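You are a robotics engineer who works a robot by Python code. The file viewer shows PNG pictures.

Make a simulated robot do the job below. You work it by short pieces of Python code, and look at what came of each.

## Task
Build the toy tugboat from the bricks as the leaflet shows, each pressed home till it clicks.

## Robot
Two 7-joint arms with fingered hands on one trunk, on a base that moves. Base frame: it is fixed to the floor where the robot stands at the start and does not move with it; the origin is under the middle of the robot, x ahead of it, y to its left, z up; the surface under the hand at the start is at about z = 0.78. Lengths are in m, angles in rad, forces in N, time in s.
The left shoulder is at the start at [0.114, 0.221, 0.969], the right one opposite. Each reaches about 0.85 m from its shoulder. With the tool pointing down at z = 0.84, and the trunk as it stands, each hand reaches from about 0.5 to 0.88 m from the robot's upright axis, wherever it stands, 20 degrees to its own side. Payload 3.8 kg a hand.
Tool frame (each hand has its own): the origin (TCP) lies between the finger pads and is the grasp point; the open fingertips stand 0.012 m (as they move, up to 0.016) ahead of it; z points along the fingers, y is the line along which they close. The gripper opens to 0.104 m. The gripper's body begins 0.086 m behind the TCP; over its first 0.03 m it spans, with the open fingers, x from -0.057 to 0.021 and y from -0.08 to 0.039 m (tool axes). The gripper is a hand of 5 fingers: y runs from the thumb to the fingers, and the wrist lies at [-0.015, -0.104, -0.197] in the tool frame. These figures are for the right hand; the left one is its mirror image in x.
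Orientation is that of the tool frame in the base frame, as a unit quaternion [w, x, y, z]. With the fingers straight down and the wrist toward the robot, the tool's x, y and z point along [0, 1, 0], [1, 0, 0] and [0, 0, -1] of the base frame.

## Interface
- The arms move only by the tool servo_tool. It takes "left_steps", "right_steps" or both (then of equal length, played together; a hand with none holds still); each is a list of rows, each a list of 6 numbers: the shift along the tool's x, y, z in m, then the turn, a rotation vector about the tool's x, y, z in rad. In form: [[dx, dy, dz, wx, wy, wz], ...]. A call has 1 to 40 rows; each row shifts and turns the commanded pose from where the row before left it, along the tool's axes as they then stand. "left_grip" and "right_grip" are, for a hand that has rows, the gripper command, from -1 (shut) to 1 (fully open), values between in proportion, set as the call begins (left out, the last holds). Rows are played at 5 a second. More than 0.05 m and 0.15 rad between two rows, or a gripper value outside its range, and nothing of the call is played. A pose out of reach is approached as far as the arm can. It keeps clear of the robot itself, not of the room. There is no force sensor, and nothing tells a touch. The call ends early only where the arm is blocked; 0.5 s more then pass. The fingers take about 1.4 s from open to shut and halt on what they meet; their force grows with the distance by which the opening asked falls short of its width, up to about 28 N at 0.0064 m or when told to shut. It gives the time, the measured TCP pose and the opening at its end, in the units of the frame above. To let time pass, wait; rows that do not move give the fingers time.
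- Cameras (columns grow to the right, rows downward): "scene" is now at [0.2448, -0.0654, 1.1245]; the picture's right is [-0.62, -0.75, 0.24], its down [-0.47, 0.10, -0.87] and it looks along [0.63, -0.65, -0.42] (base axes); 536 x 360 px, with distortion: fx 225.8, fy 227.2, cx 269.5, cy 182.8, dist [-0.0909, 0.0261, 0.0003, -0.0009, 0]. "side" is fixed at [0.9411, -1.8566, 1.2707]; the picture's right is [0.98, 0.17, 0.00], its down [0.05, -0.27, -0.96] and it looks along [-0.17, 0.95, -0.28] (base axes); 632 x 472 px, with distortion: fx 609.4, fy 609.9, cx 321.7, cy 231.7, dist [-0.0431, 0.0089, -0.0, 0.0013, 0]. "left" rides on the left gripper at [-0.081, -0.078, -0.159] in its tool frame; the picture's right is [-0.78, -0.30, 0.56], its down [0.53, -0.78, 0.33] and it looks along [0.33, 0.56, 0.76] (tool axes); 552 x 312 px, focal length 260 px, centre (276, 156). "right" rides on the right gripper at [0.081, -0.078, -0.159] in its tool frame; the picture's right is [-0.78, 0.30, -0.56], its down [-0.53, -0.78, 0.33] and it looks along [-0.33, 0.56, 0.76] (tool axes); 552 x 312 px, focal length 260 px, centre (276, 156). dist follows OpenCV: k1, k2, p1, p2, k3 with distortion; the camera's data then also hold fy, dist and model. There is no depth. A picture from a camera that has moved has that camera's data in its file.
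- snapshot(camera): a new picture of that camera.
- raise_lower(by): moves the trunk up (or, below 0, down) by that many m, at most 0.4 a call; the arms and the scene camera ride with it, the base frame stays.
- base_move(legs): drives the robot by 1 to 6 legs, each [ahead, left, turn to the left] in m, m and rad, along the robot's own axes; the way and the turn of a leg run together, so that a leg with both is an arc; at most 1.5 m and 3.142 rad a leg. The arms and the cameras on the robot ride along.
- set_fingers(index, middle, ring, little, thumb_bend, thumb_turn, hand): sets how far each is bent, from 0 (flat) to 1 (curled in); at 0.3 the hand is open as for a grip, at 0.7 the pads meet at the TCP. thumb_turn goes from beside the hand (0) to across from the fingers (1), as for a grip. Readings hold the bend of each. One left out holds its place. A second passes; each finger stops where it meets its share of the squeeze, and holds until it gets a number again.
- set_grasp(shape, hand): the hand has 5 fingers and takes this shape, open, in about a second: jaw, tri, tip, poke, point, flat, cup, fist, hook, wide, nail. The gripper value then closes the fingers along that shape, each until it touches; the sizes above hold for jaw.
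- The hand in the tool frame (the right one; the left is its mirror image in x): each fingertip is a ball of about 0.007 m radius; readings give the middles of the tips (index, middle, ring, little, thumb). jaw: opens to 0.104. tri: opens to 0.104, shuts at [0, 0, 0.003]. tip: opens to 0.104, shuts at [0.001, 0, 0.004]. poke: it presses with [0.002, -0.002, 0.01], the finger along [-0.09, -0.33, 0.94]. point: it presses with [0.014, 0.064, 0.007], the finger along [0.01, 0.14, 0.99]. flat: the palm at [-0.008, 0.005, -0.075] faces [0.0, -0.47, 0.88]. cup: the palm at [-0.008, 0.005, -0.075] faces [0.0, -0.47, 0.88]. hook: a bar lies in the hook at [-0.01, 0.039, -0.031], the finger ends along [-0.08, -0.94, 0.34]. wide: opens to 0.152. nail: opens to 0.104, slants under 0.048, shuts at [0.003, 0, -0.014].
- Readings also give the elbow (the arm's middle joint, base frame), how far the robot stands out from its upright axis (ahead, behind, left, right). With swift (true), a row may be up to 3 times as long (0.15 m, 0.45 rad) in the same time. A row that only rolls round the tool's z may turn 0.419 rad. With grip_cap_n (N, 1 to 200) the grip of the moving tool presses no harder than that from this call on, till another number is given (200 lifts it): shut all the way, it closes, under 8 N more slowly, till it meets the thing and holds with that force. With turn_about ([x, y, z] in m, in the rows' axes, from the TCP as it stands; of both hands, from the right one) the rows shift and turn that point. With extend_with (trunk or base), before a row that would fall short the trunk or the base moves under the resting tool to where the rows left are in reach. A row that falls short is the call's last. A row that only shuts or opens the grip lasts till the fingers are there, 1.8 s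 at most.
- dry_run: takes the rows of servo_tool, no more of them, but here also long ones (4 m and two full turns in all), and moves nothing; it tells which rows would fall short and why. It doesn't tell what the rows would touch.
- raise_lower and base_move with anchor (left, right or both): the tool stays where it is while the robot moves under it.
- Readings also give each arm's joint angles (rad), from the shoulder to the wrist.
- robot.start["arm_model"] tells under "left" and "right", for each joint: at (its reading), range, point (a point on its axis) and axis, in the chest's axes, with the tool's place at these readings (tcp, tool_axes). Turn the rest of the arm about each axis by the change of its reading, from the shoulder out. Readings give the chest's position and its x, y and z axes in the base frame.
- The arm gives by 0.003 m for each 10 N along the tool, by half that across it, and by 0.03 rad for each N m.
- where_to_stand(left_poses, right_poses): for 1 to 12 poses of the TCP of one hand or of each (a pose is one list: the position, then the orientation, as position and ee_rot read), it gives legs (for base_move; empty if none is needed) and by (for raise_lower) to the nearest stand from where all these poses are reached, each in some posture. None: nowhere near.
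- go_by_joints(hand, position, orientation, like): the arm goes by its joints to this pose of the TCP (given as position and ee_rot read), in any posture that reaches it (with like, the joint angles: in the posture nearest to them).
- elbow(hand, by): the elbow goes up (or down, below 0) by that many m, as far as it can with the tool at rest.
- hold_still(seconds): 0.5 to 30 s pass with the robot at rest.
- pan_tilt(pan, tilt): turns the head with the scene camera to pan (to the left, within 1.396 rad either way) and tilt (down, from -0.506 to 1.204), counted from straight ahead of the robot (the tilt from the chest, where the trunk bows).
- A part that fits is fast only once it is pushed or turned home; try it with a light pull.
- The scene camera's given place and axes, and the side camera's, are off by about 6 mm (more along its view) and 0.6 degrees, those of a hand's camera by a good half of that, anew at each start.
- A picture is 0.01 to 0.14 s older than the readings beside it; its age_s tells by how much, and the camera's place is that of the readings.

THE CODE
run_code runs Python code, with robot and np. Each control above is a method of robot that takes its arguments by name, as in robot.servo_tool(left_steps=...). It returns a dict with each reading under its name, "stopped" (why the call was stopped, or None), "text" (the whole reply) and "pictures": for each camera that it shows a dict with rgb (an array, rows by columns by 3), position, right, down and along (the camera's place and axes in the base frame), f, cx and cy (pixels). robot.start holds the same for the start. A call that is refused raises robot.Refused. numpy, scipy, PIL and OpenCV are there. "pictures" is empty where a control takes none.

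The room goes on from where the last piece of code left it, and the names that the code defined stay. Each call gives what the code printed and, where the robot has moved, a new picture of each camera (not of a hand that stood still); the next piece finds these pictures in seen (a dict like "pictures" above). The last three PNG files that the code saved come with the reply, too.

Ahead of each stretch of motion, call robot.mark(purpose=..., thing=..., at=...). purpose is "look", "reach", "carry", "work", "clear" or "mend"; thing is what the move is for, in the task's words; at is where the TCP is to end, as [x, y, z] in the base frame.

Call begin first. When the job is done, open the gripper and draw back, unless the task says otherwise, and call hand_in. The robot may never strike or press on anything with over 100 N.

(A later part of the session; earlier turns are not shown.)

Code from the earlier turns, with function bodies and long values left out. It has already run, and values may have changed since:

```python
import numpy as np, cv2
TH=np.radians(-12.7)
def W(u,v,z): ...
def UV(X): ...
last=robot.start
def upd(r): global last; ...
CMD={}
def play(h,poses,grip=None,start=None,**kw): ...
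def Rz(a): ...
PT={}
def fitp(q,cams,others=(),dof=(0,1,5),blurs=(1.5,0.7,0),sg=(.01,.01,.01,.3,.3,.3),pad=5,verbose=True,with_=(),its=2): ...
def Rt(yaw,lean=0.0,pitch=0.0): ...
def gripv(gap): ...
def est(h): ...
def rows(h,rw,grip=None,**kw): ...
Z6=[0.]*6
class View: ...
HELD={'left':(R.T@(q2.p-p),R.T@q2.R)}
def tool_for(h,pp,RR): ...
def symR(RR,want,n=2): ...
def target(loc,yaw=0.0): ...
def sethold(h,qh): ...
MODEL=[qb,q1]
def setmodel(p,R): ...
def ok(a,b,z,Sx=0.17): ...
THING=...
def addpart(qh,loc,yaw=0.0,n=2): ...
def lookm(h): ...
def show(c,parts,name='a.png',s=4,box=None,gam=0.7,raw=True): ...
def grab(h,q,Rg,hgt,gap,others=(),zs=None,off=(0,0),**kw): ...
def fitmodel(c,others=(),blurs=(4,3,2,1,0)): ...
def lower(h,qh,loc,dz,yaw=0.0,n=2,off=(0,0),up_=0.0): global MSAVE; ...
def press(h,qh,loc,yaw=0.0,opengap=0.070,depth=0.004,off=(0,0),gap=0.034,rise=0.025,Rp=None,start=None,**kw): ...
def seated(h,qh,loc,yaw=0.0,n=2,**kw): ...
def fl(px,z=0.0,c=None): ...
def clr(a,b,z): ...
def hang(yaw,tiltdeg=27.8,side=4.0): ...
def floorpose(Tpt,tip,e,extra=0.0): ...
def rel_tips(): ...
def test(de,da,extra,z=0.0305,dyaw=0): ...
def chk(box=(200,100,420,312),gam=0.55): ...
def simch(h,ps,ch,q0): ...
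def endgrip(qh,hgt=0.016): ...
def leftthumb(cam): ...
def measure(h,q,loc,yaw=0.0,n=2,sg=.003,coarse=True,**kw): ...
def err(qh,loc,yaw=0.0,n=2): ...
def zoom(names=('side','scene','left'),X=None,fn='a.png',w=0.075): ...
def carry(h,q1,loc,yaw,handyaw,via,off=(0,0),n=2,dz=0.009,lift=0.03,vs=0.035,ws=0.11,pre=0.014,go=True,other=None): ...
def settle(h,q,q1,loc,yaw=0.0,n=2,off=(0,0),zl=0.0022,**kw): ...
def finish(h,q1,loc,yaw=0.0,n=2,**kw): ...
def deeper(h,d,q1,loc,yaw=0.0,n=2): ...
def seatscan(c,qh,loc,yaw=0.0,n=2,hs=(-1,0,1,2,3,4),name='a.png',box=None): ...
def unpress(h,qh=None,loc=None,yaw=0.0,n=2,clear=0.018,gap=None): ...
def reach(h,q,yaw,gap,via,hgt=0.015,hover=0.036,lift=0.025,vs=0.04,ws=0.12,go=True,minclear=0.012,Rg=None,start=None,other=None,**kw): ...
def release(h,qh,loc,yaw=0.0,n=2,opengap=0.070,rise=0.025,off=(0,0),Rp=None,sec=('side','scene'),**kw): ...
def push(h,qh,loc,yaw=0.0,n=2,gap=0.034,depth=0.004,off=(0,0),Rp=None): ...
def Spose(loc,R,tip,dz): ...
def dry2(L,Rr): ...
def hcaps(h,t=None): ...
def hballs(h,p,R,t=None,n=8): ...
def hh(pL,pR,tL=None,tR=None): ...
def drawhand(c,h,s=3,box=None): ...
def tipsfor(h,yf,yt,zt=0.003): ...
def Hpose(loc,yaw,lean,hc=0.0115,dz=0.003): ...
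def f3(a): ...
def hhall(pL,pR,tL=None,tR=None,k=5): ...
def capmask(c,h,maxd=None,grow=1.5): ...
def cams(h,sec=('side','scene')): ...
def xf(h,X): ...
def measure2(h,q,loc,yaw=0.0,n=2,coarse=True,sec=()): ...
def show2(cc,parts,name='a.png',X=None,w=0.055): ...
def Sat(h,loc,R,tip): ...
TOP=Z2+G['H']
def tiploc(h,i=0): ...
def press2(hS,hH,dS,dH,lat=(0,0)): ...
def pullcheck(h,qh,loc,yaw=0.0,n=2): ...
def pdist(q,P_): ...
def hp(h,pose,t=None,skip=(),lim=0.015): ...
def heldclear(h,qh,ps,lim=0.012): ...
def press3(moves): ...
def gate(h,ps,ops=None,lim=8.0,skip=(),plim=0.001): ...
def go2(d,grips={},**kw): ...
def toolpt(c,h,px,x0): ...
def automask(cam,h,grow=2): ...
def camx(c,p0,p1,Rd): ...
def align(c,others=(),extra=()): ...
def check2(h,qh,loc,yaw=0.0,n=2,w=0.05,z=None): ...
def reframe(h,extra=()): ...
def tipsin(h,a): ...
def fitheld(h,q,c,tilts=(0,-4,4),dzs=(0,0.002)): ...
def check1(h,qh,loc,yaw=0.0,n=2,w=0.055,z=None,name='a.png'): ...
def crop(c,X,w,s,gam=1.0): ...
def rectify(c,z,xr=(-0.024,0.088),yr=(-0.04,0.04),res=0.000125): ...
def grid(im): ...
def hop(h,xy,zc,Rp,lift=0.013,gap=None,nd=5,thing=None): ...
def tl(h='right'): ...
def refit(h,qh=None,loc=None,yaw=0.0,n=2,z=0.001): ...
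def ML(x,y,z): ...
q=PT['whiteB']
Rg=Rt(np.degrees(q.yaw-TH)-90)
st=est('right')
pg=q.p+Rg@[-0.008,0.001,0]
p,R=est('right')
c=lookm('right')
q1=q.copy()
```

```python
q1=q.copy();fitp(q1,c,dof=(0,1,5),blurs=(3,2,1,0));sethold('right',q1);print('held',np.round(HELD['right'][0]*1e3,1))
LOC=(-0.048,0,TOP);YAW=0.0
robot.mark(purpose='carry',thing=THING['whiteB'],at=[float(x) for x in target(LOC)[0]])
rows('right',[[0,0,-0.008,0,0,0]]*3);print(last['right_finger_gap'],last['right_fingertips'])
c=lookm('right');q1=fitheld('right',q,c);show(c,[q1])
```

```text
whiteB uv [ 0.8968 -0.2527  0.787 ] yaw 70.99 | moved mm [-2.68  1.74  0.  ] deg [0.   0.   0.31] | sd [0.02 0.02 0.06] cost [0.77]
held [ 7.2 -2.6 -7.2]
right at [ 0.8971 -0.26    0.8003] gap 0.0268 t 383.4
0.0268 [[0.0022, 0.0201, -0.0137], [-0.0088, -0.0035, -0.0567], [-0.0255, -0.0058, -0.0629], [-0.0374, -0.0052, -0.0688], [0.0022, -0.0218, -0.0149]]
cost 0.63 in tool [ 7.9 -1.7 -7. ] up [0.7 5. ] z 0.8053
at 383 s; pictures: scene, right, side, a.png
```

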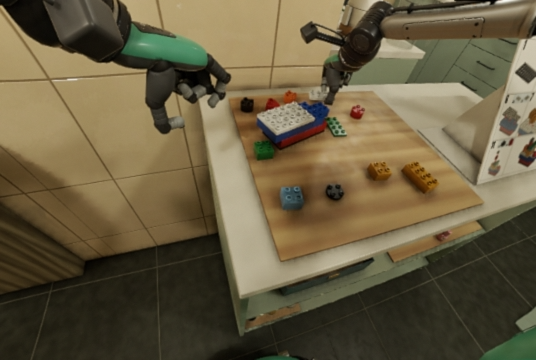

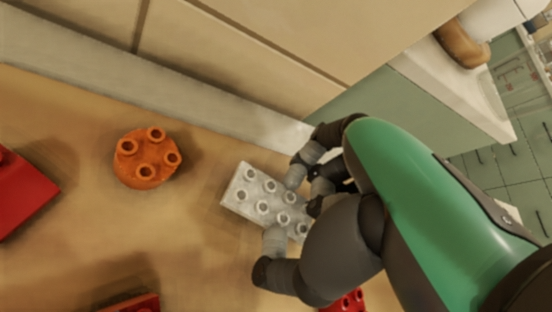

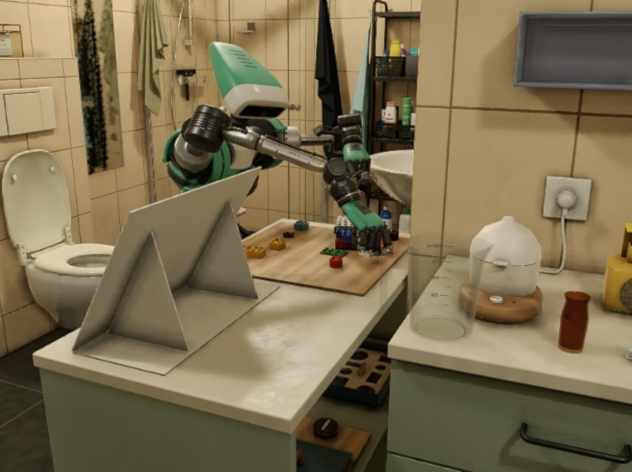

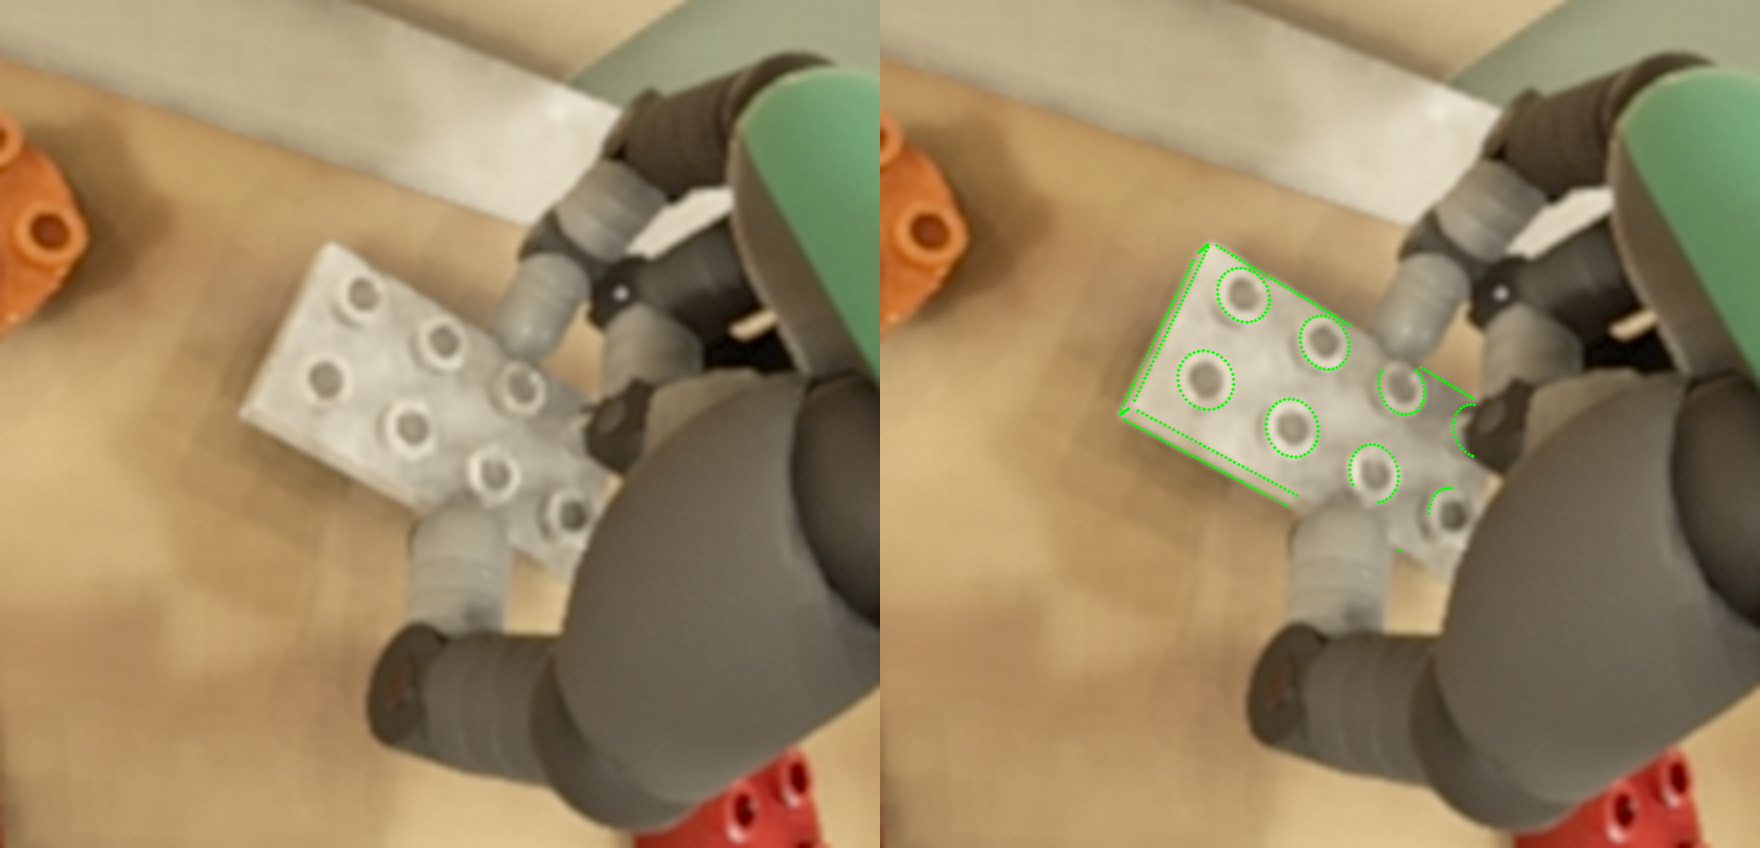

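```python
sethold('right',q1)
carry('right',q1,LOC,YAW,18.6,[(W(0.868,-0.232,0.853),Rt(-3))],off=(-0.002,0),dz=0.0095,lift=0.028,vs=0.025,pre=0.012)
q1,cc=measure2('right',q,LOC,YAW,2);show2(cc,MODEL+[q1]);print(last['right_fingertips'])
```

```text
rows 12 ikerr 0.0001 clear [0.169 0.187] elbow [ 0.427 -0.378  1.067] minz 1.067 [-0.42  2.04  0.76  1.74  1.86 -0.81  0.18]
right [ 0.8162 -0.1937  0.8371] t 386.3 [[2.2, 20.1, -13.7], [-8.8, -3.5, -56.7], [2.2, -21.8, -14.9]] elbow [ 0.4234 -0.3808  1.0661]
model [ 0.7962 -0.1395  0.7886] 108.79 moved [-0.03 -0.12  0.08] 0.01 | held moved [-0.06  0.05 -0.57] [-2.44 -0.68  0.05] sd [0.06 0.04 0.1 ] [0.12 0.11 0.06] cams [] [0.66]
align left [ 2.2  1.3 -0.5] [-0.03 -0.3  -0.18] 0.87
model [ 0.7962 -0.1395  0.7886] 108.79 moved [-0. -0.  0.] -0.0 | held moved [ 0.36 -0.09 -0.57] [ 0.1  -0.35  0.04] sd [0.04 0.03 0.07] [0.1  0.1  0.06] cams [-0.  0.] [0.66, 0.89]
whiteB vs seat (model axes) mm [-2.85  0.25  9.91] deg [-0.25  2.42  0.25]
held [ 7.5 -1.4 -5.9]
[[0.0022, 0.0201, -0.0137], [-0.0088, -0.0035, -0.0567], [-0.0249, -0.0058, -0.0642], [-0.0374, -0.0052, -0.0688], [0.0022, -0.0218, -0.0149]]
at 386 s; pictures: scene, right, side, a.png
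```

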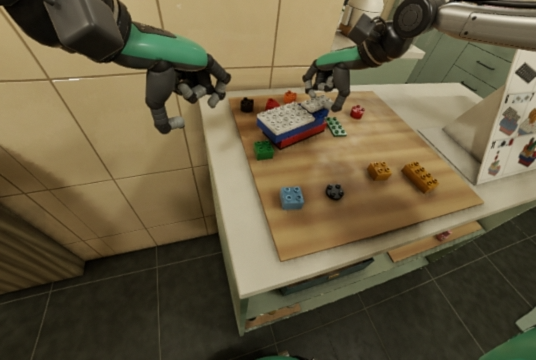

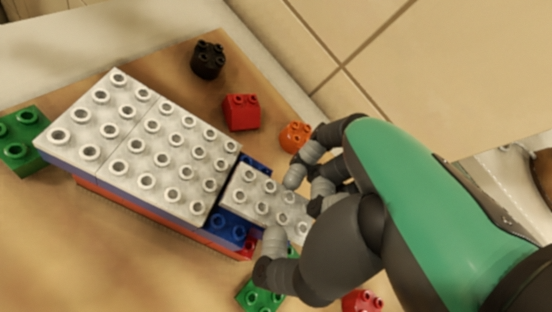

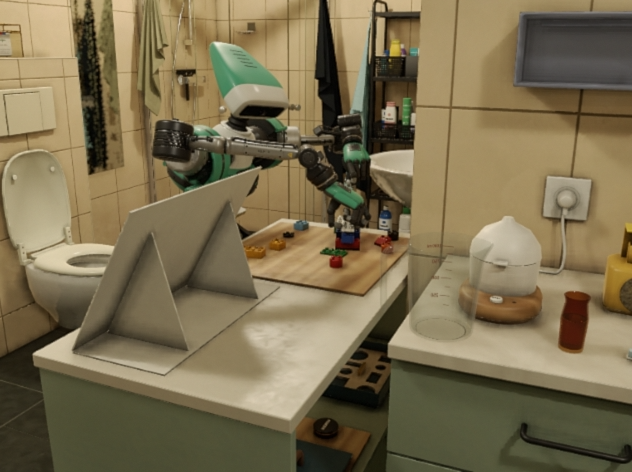

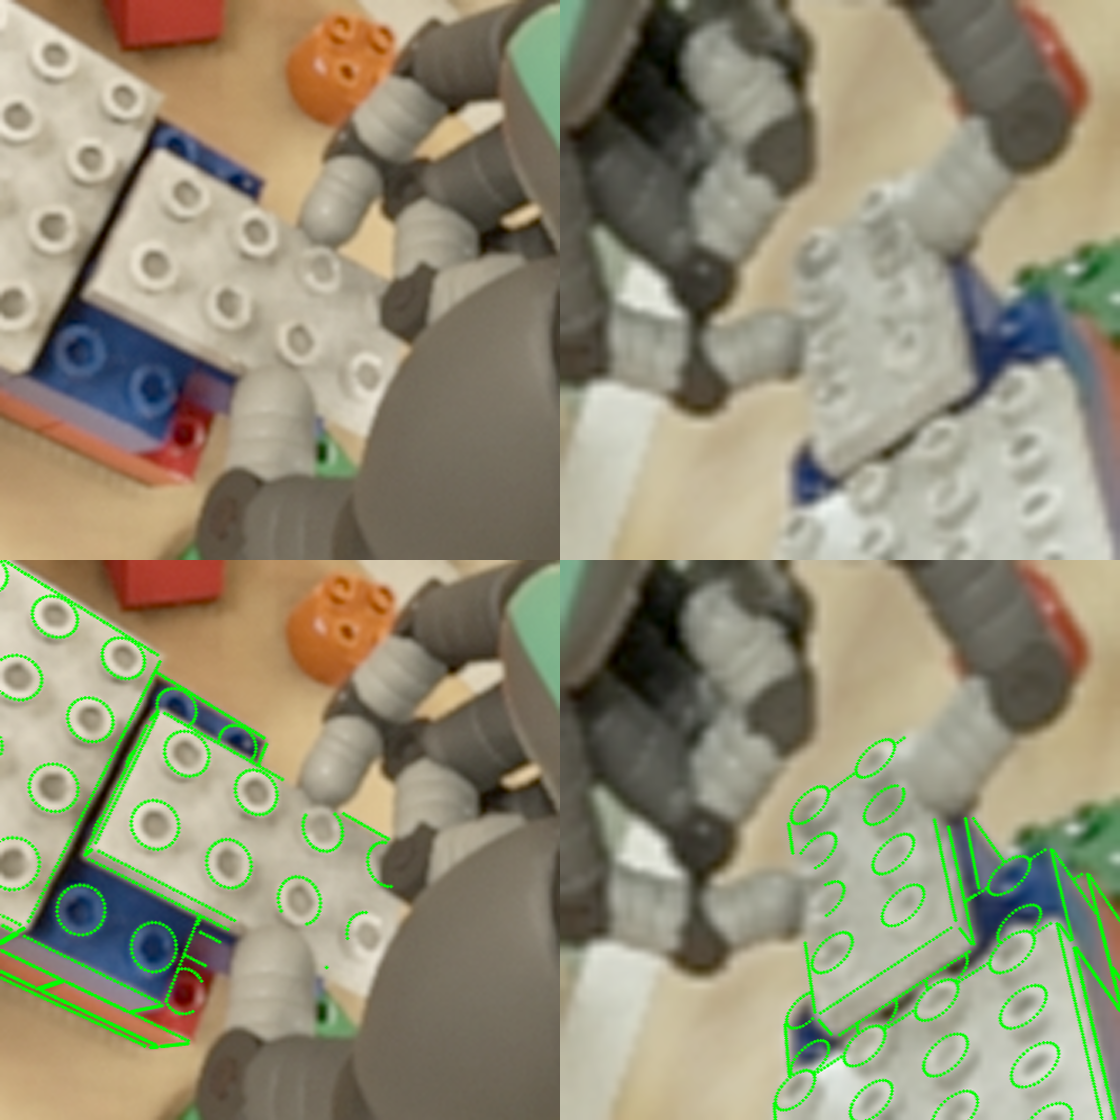

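```python
def lower2(h,qh,loc,steps,yaw=0.0,n=2):
    tp,TR=target(loc,yaw);TR=symR(TR,qh.R,n);st=est(h)
    ps=[tool_for(h,tp+MODEL[0].R@(np.array(s)*1e-3),TR) for s in steps]
    return play(h,ps,start=st)
lower2('right',q1,LOC,[(-1.8,0,8.5),(-1.0,0,5.8),(-0.2,0,5.3),(-0.1,0,3.8),(-0.1,0,2.4),(-0.1,0,2.0)])
q1,cc=measure2('right',q,LOC,YAW,2,coarse=False);show2(cc,MODEL+[q1]);print(last['right_fingertips'])
```

```text
right at [ 0.8146 -0.1903  0.8295] err mm [-0.4  0.7  0.9] deg [-0.13 -0.08 -0.19] gap 0.0267 t 387.6
model [ 0.7966 -0.1405  0.7885] 108.66 moved [ 0.49 -1.05 -0.13] -0.13 | held moved [-0.7   0.14  1.36] [1.19 0.82 0.37] sd [0.05 0.03 0.08] [0.1  0.11 0.05] cams [] [0.62]
align left [ 1.8  2.6 -0.7] [ 0.06 -0.29  0.03] 0.89
model [ 0.7966 -0.1405  0.7885] 108.66 moved [-0.01 -0.01  0.03] 0.0 | held moved [ 0.38 -0.1  -0.65] [-0.14 -0.33 -0.05] sd [0.04 0.03 0.06] [0.09 0.08 0.05] cams [ 0.1 -0.1] [0.63, 0.88]
whiteB vs seat (model axes) mm [0.35 0.21 3.57] deg [ 0.12 -0.99  0.19]
held [ 7.8 -1.7 -6.5]
[[0.0022, 0.0201, -0.0137], [-0.0088, -0.0035, -0.0567], [-0.0254, -0.0053, -0.0637], [-0.0374, -0.0052, -0.0688], [0.001, -0.0223, -0.0148]]
at 388 s; pictures: scene, right, side, a.png
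```

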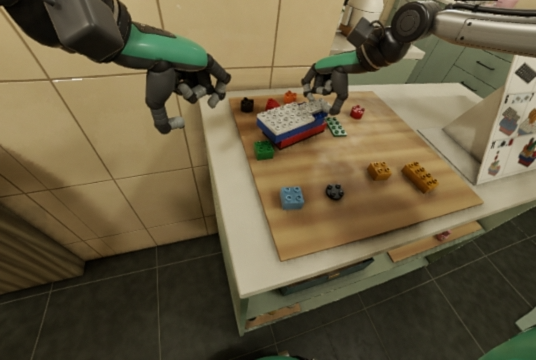

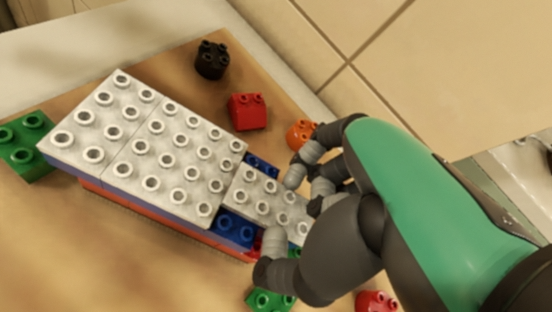

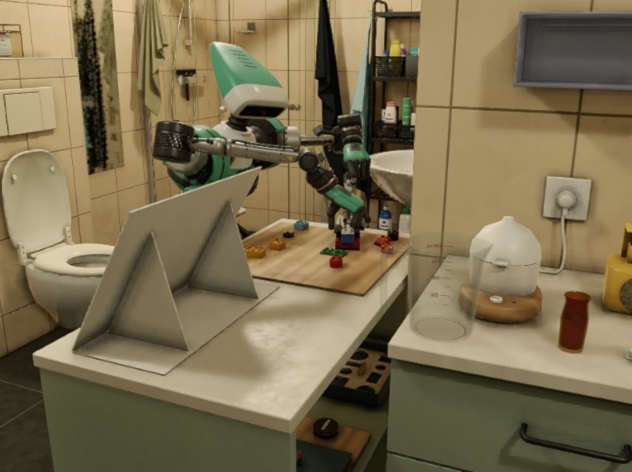

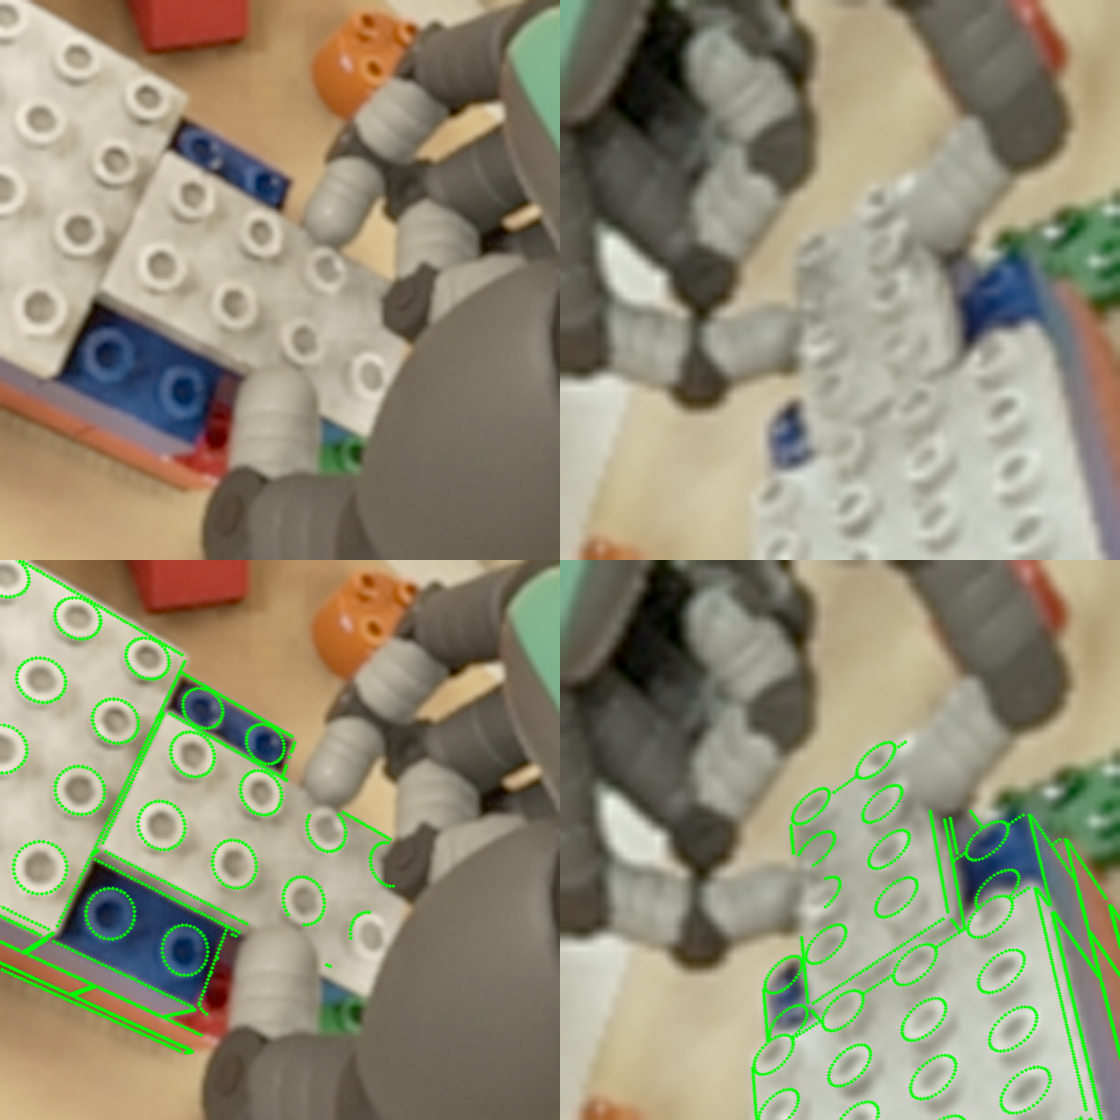

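```python
st=CMD['right'];b=MODEL[0];Rp=Rt(np.degrees(b.yaw-TH)-90)
pc=ML(-0.048,0.0235,0);pc[2]=0.872
robot.mark(purpose='work',thing=THING['whiteB'],at=[float(pc[0]),float(pc[1]),0.854])
p0=st[0]
play('right',[(p0-[0,0,0.001],st[1]),(p0-[0,0,0.001],st[1]),(p0+[0,0,0.001],st[1]),(p0+[0,0,0.010],st[1]),(p0+[0,0,0.024],st[1]),(np.r_[(p0+0.6*(pc-p0))[:2],0.867],Rp),(pc,Rp)],gripv(0.043),start=st,grip_cap_n=200)
r=upd(robot.set_grasp(shape='tri',hand='right'))
cc=check1('right',q1,LOC,YAW,2,z=0.003)
```

```text
right at [ 0.7887 -0.1937  0.8732] err mm [-1.  -0.2  1.2] deg [ 0.04 -0.16  0.04] gap 0.0423 t 389.7
model [ 0.795  -0.14    0.7899] 108.86 moved [ 0.1   0.05 -0.2 ] 0.04 | held moved [-0.3   0.07  0.46] [ 0.37 -0.09 -0.11] sd [0.07 0.05 0.11] [0.09 0.09 0.06] cams [] [0.66]
whiteB vs seat (model axes) mm [0.17 0.39 3.66] deg [-0.21 -0.32 -0.15]
at 392 s; pictures: scene, right, side, a.png
```

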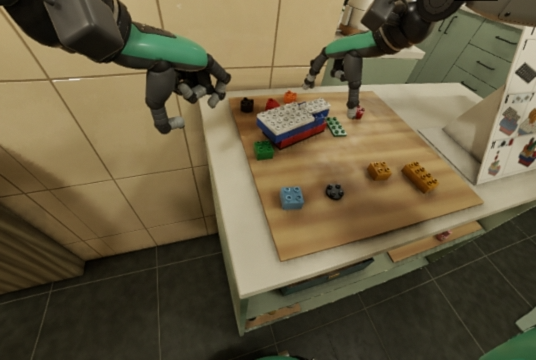

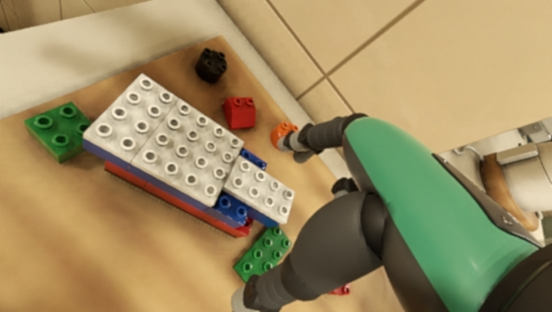

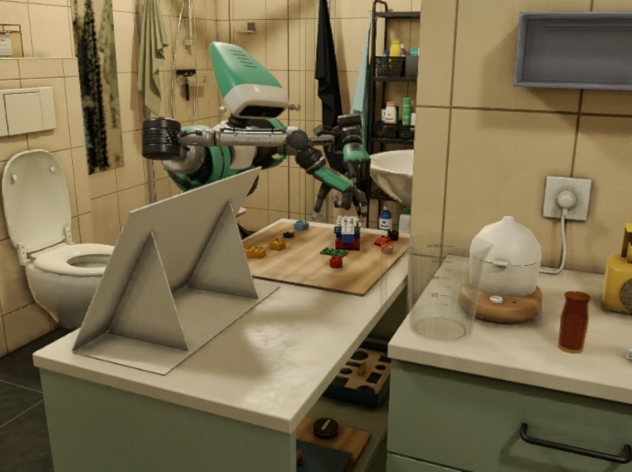

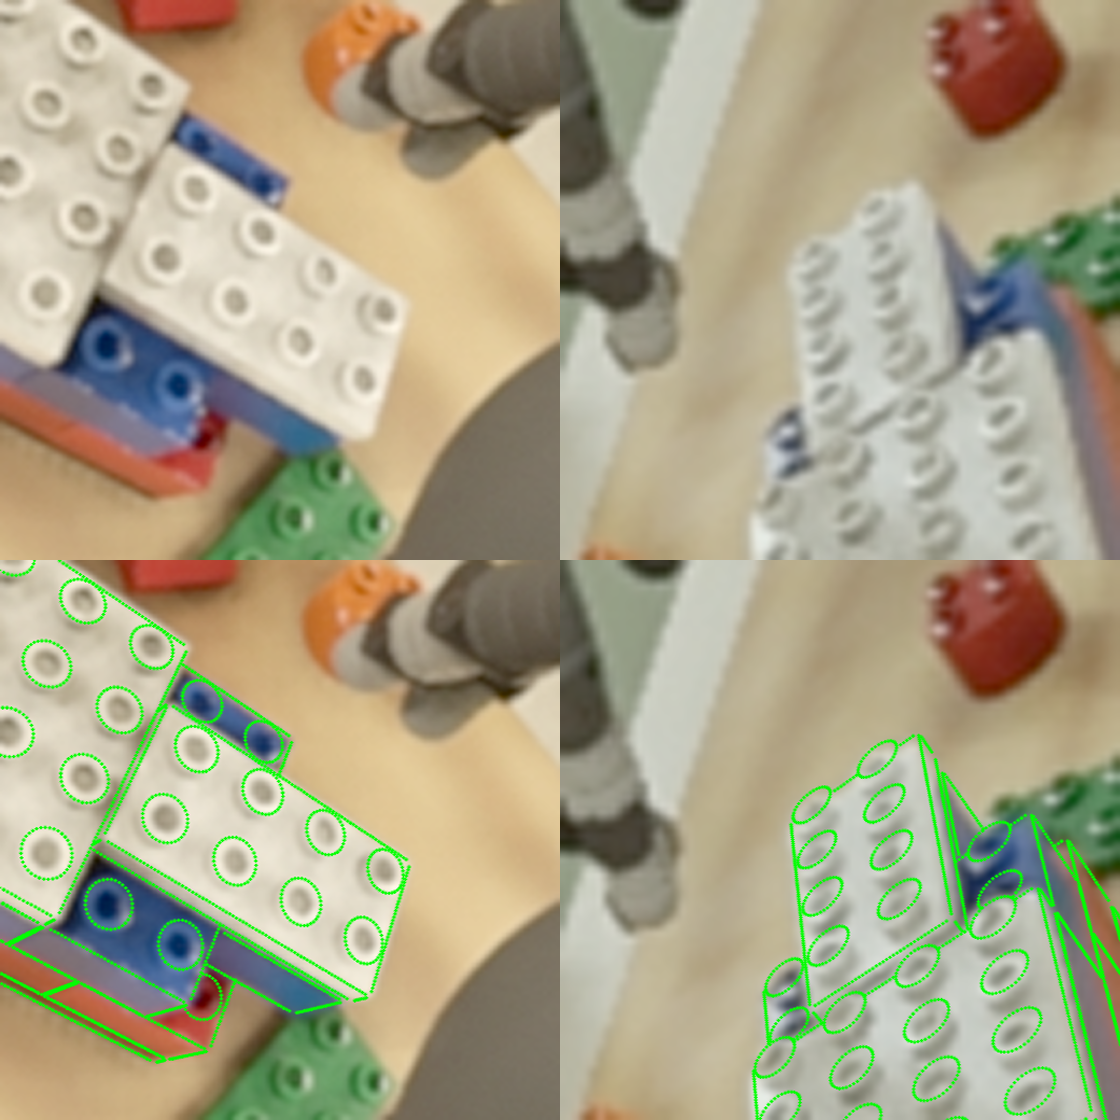

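```python
def fpress(h,xy,zc,Rp,gap=0.034,nd=6,thing=None,yoff=0.0235):
    """index+middle tips to model-local xy, then down to command height zc"""
    st=CMD[h];b=MODEL[0];pc=(b.p+b.R@[xy[0],xy[1],0]-Rp@[0,yoff,0])[:2];z0=st[0][2]
    nw=int(np.ceil(abs(last[h+'_finger_gap']-gap)/0.104*1.4/0.2))
    ps=[(np.r_[st[0][:2]+(pc-st[0][:2])*min(1,(i+1)/2),z0-0.001*i],Rp) for i in range(max(2,nw-1))];z0=ps[-1][0][2]
    ps+=[(np.r_[pc,z],Rp) for z in np.linspace(z0,zc,nd+1)[1:]]+[(np.r_[pc,zc],Rp)]
    play(h,ps,gripv(gap),start=st);print('lag %.1f'%((est(h)[0][2]-zc)*1e3));tl(h)
fpress('right',(-0.0485,0.0005),0.8355,Rp)
c=lookm('right');seatscan(c,q1,LOC,YAW,2,name='b.png')
cc=check1('right',q1,LOC,YAW,2,z=0.001)
```

```text
right at [ 0.791  -0.1932  0.8529] err mm [ 3.1  0.3 17.4] deg [ 0.2  -2.22 -0.12] gap 0.034 t 397.5
lag 16.3
0 [-41.7   0.3  58.9]
1 [-59.6   1.9  60.5]
4 [-50.1  47.6  58. ]
seat scan [(-1, 0.62), (0, 0.619), (1, 0.617), (2, 0.611), (3, 0.609), (4, 0.609)]
model [ 0.7962 -0.1407  0.7887] 108.89 moved [ 0.04  0.01 -0.11] -0.01 | held moved [-1.3   0.19  1.71] [ 2.63 -6.85 -0.47] sd [0.08 0.06 0.11] [0.11 0.12 0.07] cams [] [0.64]
whiteB vs seat (model axes) mm [0.62 0.79 2.85] deg [-7.33 -0.27 -0.46]
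at 397 s; pictures: scene, right, side, b.png, a.png
```

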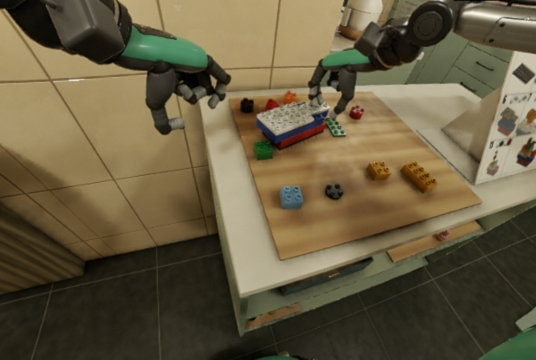

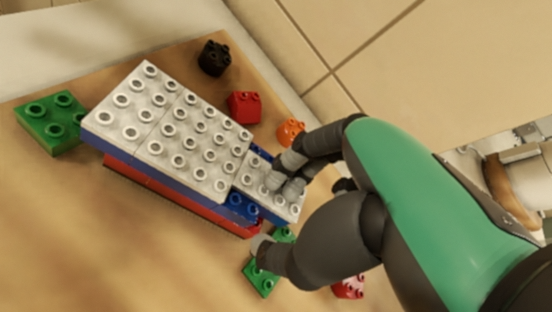

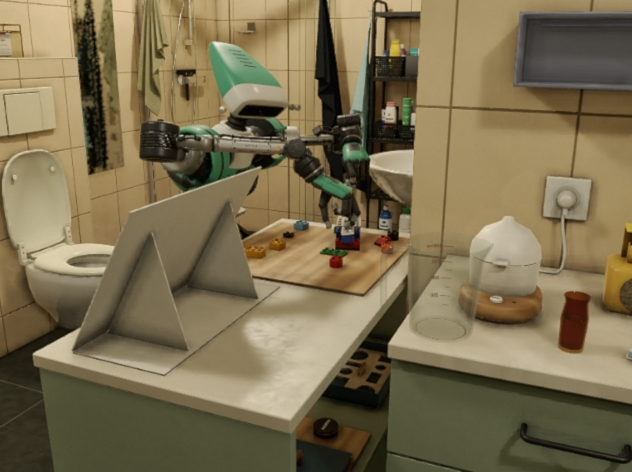

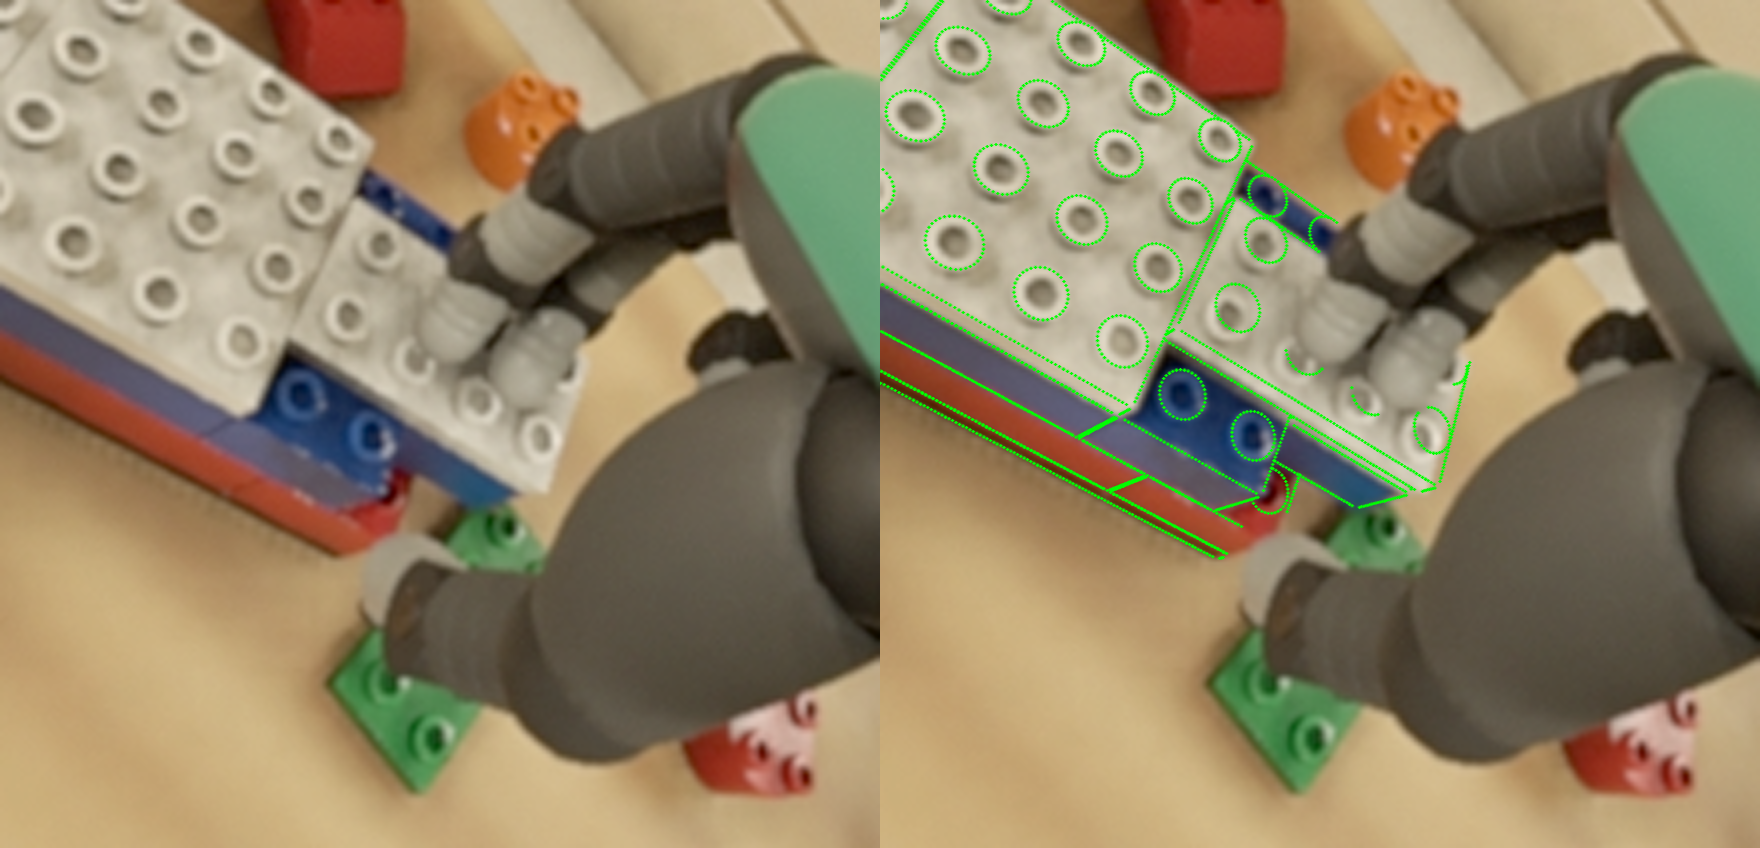

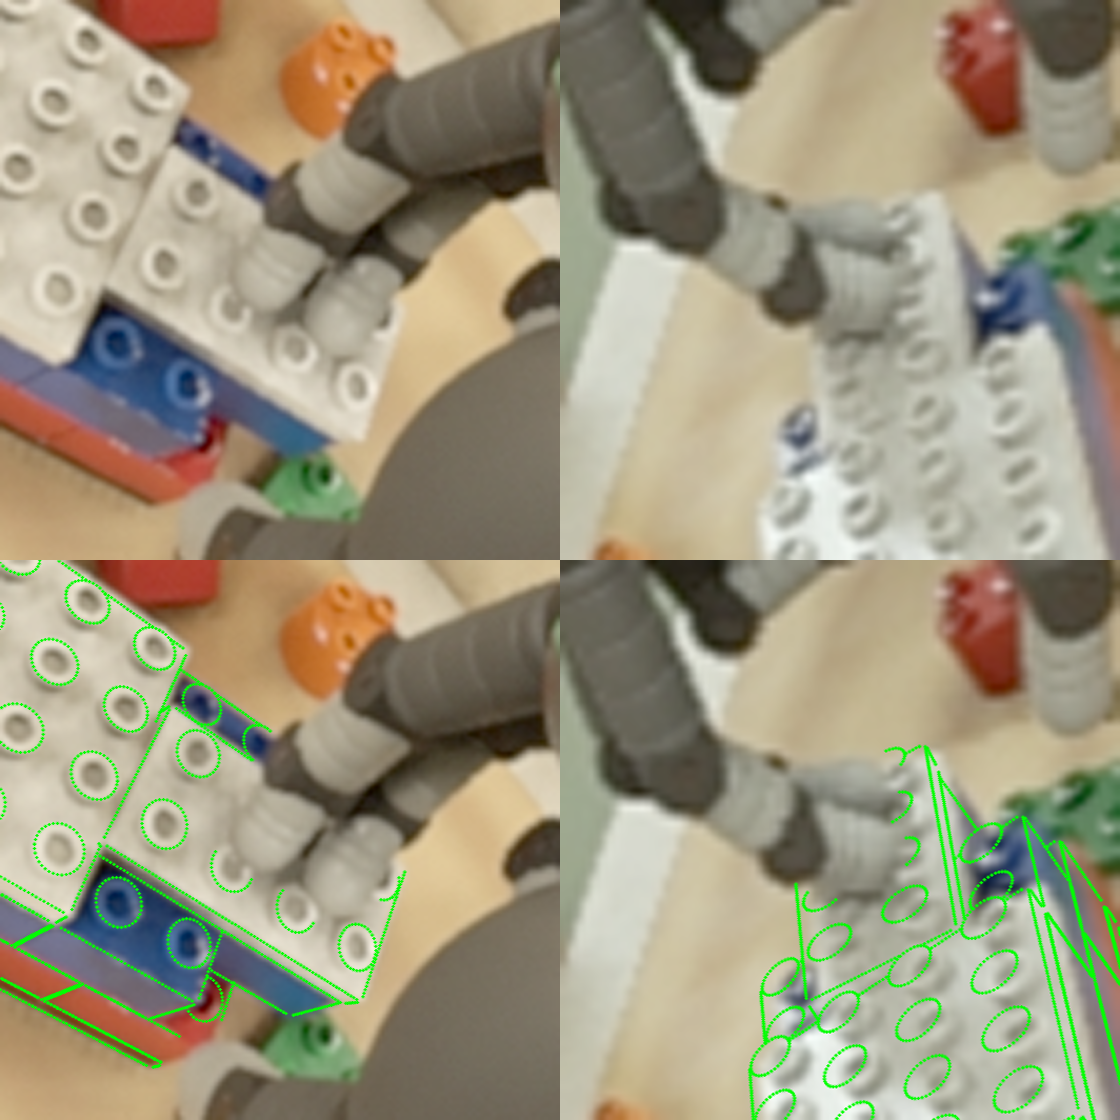

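```python
press3({'right':[(0.3,-1.5,-0.5),(0.6,-3.2,-1.5),(1.0,-4.3,-3),(1.0,-4.3,-3)]});tl()
cc=check1('right',q1,LOC,YAW,2,z=0.001)
```

```text
right [ 0.7898 -0.1932  0.8514] lag [-1.3  2.4 18.9] deg [-0.02 -2.32 -0.27] [[9.7, 22.6, 4.0], [-9.3, 20.7, 2.2], [0.1, -25.1, 3.1]]
t 398.8
0 [-38.2   0.2  59.4]
1 [-57.2   2.3  61.4]
4 [-47.4  48.   58.6]
model [ 0.7946 -0.1397  0.7885] 108.89 moved [-0.05 -0.05  0.18] 0.05 | held moved [-0.16 -0.21 -0.95] [-0.26 -1.47 -0.71] sd [0.09 0.07 0.13] [0.12 0.11 0.09] cams [] [0.7]
whiteB vs seat (model axes) mm [-0.16  0.13 -0.14] deg [-1.31  0.72 -0.76]
at 399 s; pictures: scene, side, a.png
```

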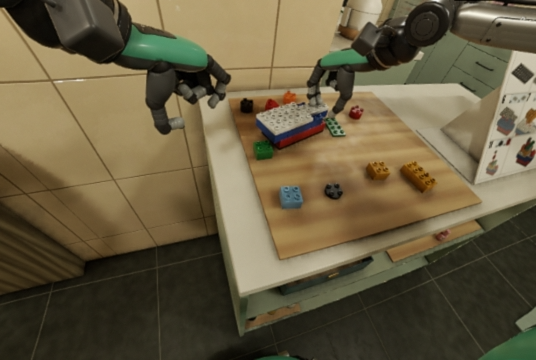

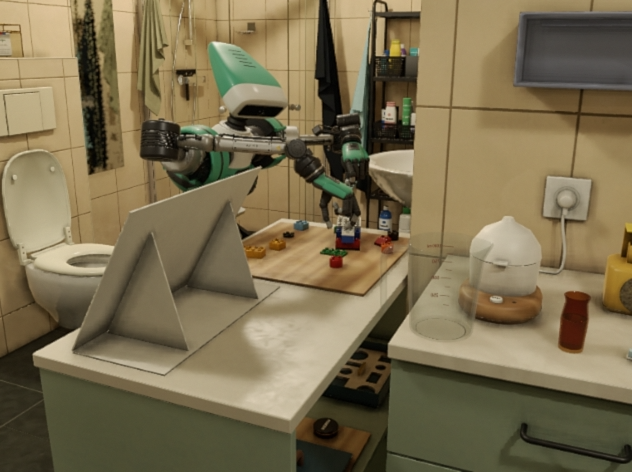

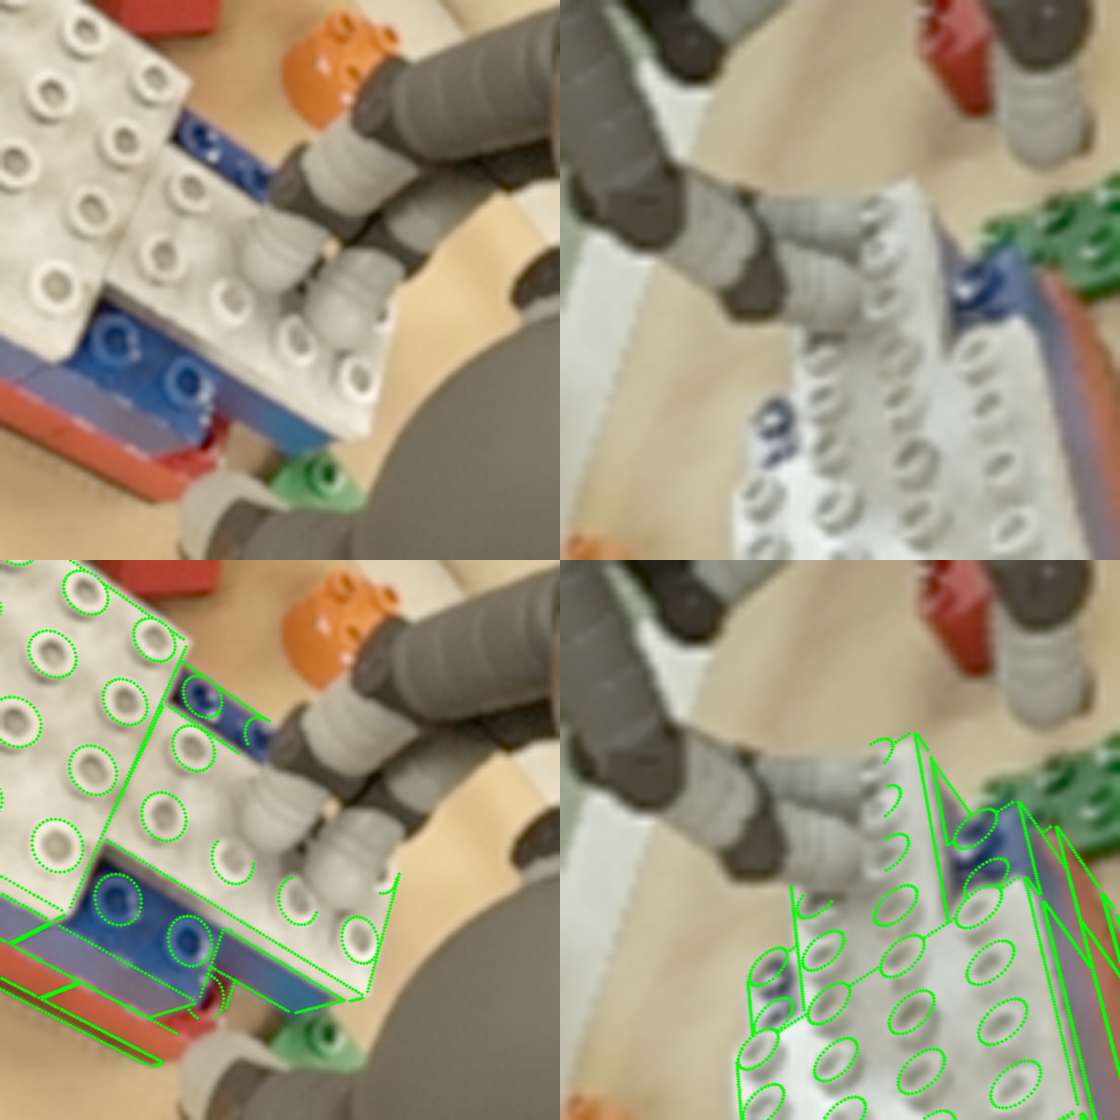

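```python
def unload(h,lat=(0,0),clear=0.016):
    st=CMD[h];z1=est(h)[0][2];o=MODEL[0].R@[lat[0]*1e-3,lat[1]*1e-3,0];p0=st[0]
    robot.mark(purpose='clear',thing='tugboat',at=[float(p0[0]),float(p0[1]),float(z1+clear)])
    play(h,[(np.r_[(p0+o*f)[:2],z],st[1]) for z,f in ((p0[2]+0.55*(z1-p0[2]),0.5),(z1-0.001,1),(z1+0.35*clear,1),(z1+clear,1))],start=st)
unload('right',(0,3.0))
refit('right',q1,LOC,YAW,2,z=0)
cc=check1('right',q1,LOC,YAW,2,z=0.001);tl()
q=PT['yel2'];print(UV(q.p),np.degrees(q.yaw-TH))
for Rg in (Rt(-6),Rt(-6,0,4),Rt(84)):
    try: reach('right',q,0,0.045,[(W(0.70,-0.245,0.868),Rg)],Rg=Rg,lift=0,go=False)
    except Exception as e: print(e)
```

```text
right at [ 0.7885 -0.1934  0.8678] err mm [-0.3 -1.2  0.4] deg [-0.01 -0.26  0.04] gap 0.0365 t 400.2
base uv [ 0.8046 -0.1323  0.7885] yaw 112.73 | moved mm [9.98 7.38 0.  ] deg [0.   0.   3.84] | sd [0.01 0.01 0.01] cost [0.76]
model [ 0.8047 -0.1323  0.7883] 112.8 moved [ 0.02 -0.01  0.1 ] 0.08 | held moved [ 0.44 -0.03 -1.25] [-0.3  -1.3   0.29] sd [0.08 0.05 0.12] [0.17 0.12 0.1 ] cams [] [0.68]
whiteB vs seat (model axes) mm [-0.22 -0.37 -0.35] deg [-1.08  0.78  0.21]
0 [-41.3  15.7  75.5]
1 [-59.7  16.1  74.9]
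4 [-47.   66.9  76.6]
[ 0.6464 -0.2595  0.787 ] -6.377984195363879
rows 7 ikerr 0.0001 clear [0.163 0.164] elbow [ 0.276 -0.39   0.85 ] minz 0.85 [-0.03  1.06  0.67  2.43  1.03 -1.52  0.56]
rows 7 ikerr 0.0001 clear [0.163 0.163] elbow [ 0.288 -0.398  0.866] minz 0.866 [ 0.    1.13  0.64  2.39  1.1  -1.55  0.59]
rows 13 ikerr 0.0 clear [0.084 0.12 ] elbow [ 0.327 -0.419  0.971] minz 0.971 [-0.38  1.54  0.84  1.86  2.18 -1.43 -1.23]
at 400 s; pictures: scene, right, side, a.png
```

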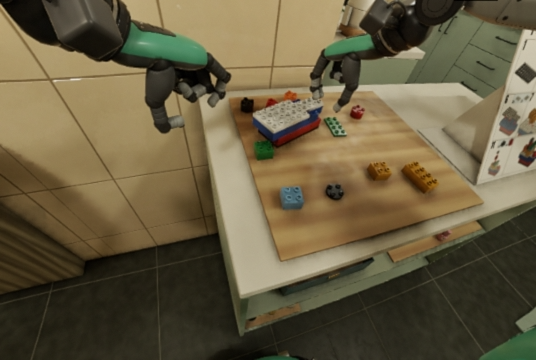

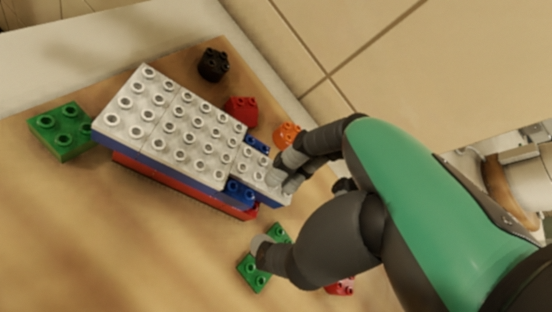

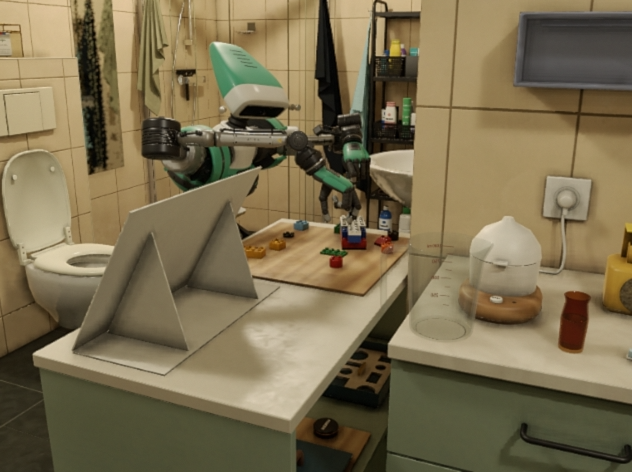

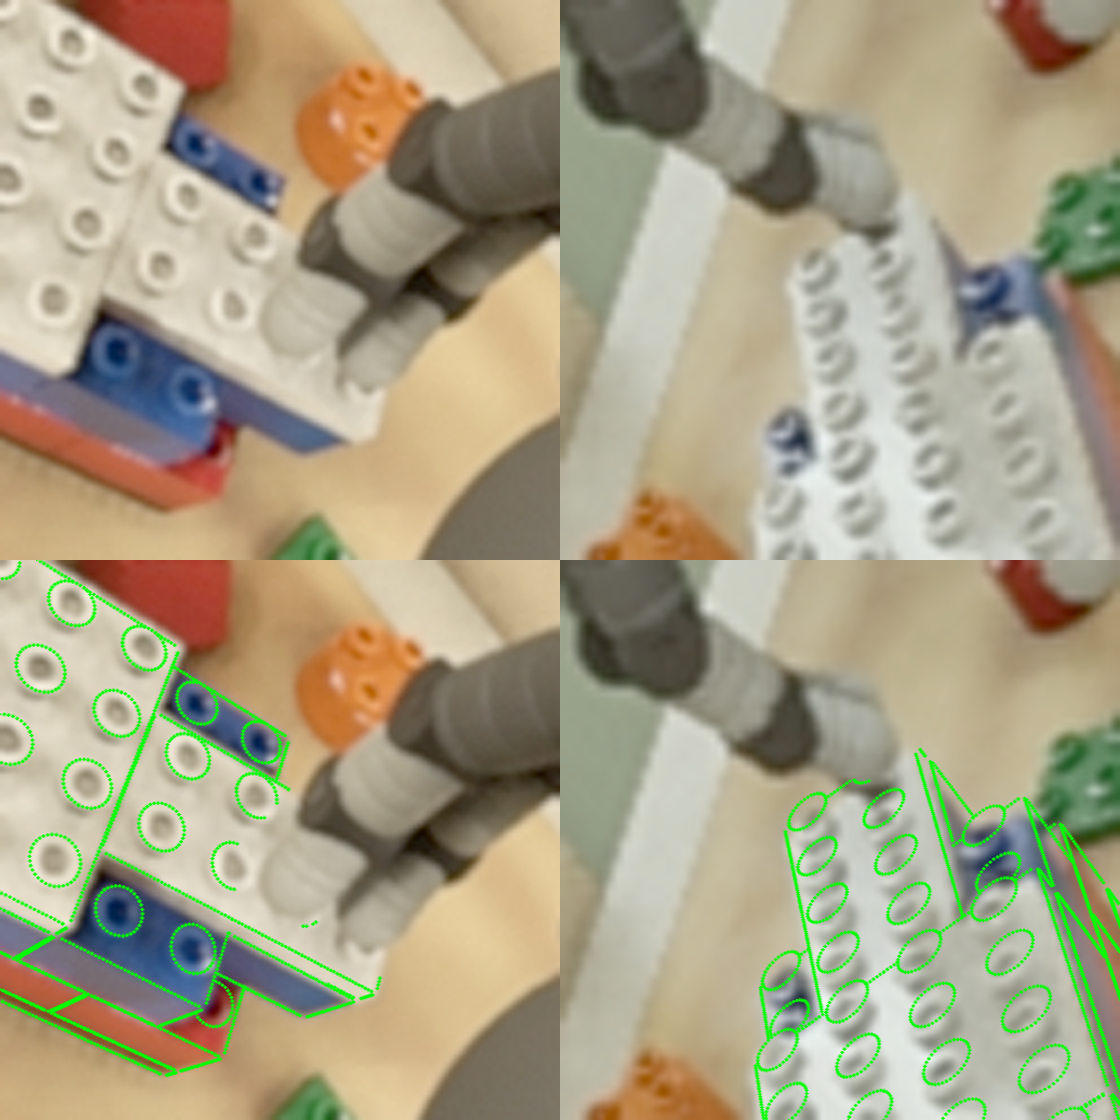

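```python
addpart(q1,LOC,YAW,2);setmodel(np.r_[MODEL[0].p[:2],0.7885],Rz(MODEL[0].yaw))
Rg=Rt(-6.4)
c=reach('right',q,0,0.045,[(W(0.75,-0.215,0.876),Rt(10)),(W(0.685,-0.248,0.866),Rt(-3))],Rg=Rg,lift=0)
```

```text
rows 7 ikerr 0.0001 clear [0.163 0.163] elbow [ 0.275 -0.392  0.853] minz 0.853 [-0.05  1.07  0.68  2.44  1.04 -1.51  0.58]
right [ 0.6477 -0.2576  0.8368] t 402.0 elbow [ 0.2874 -0.4032  0.8827] tri [0.53, 0.52, 0.95, 0.96, 0.55, 1.0]
yel2 uv [ 0.6454 -0.2606  0.787 ] yaw -5.87 | moved mm [-1.   -1.01  0.  ] deg [0.  0.  0.5] | sd [0.02 0.02 0.07] cost [0.31]
at 402 s; pictures: scene, right, side, a.png
```

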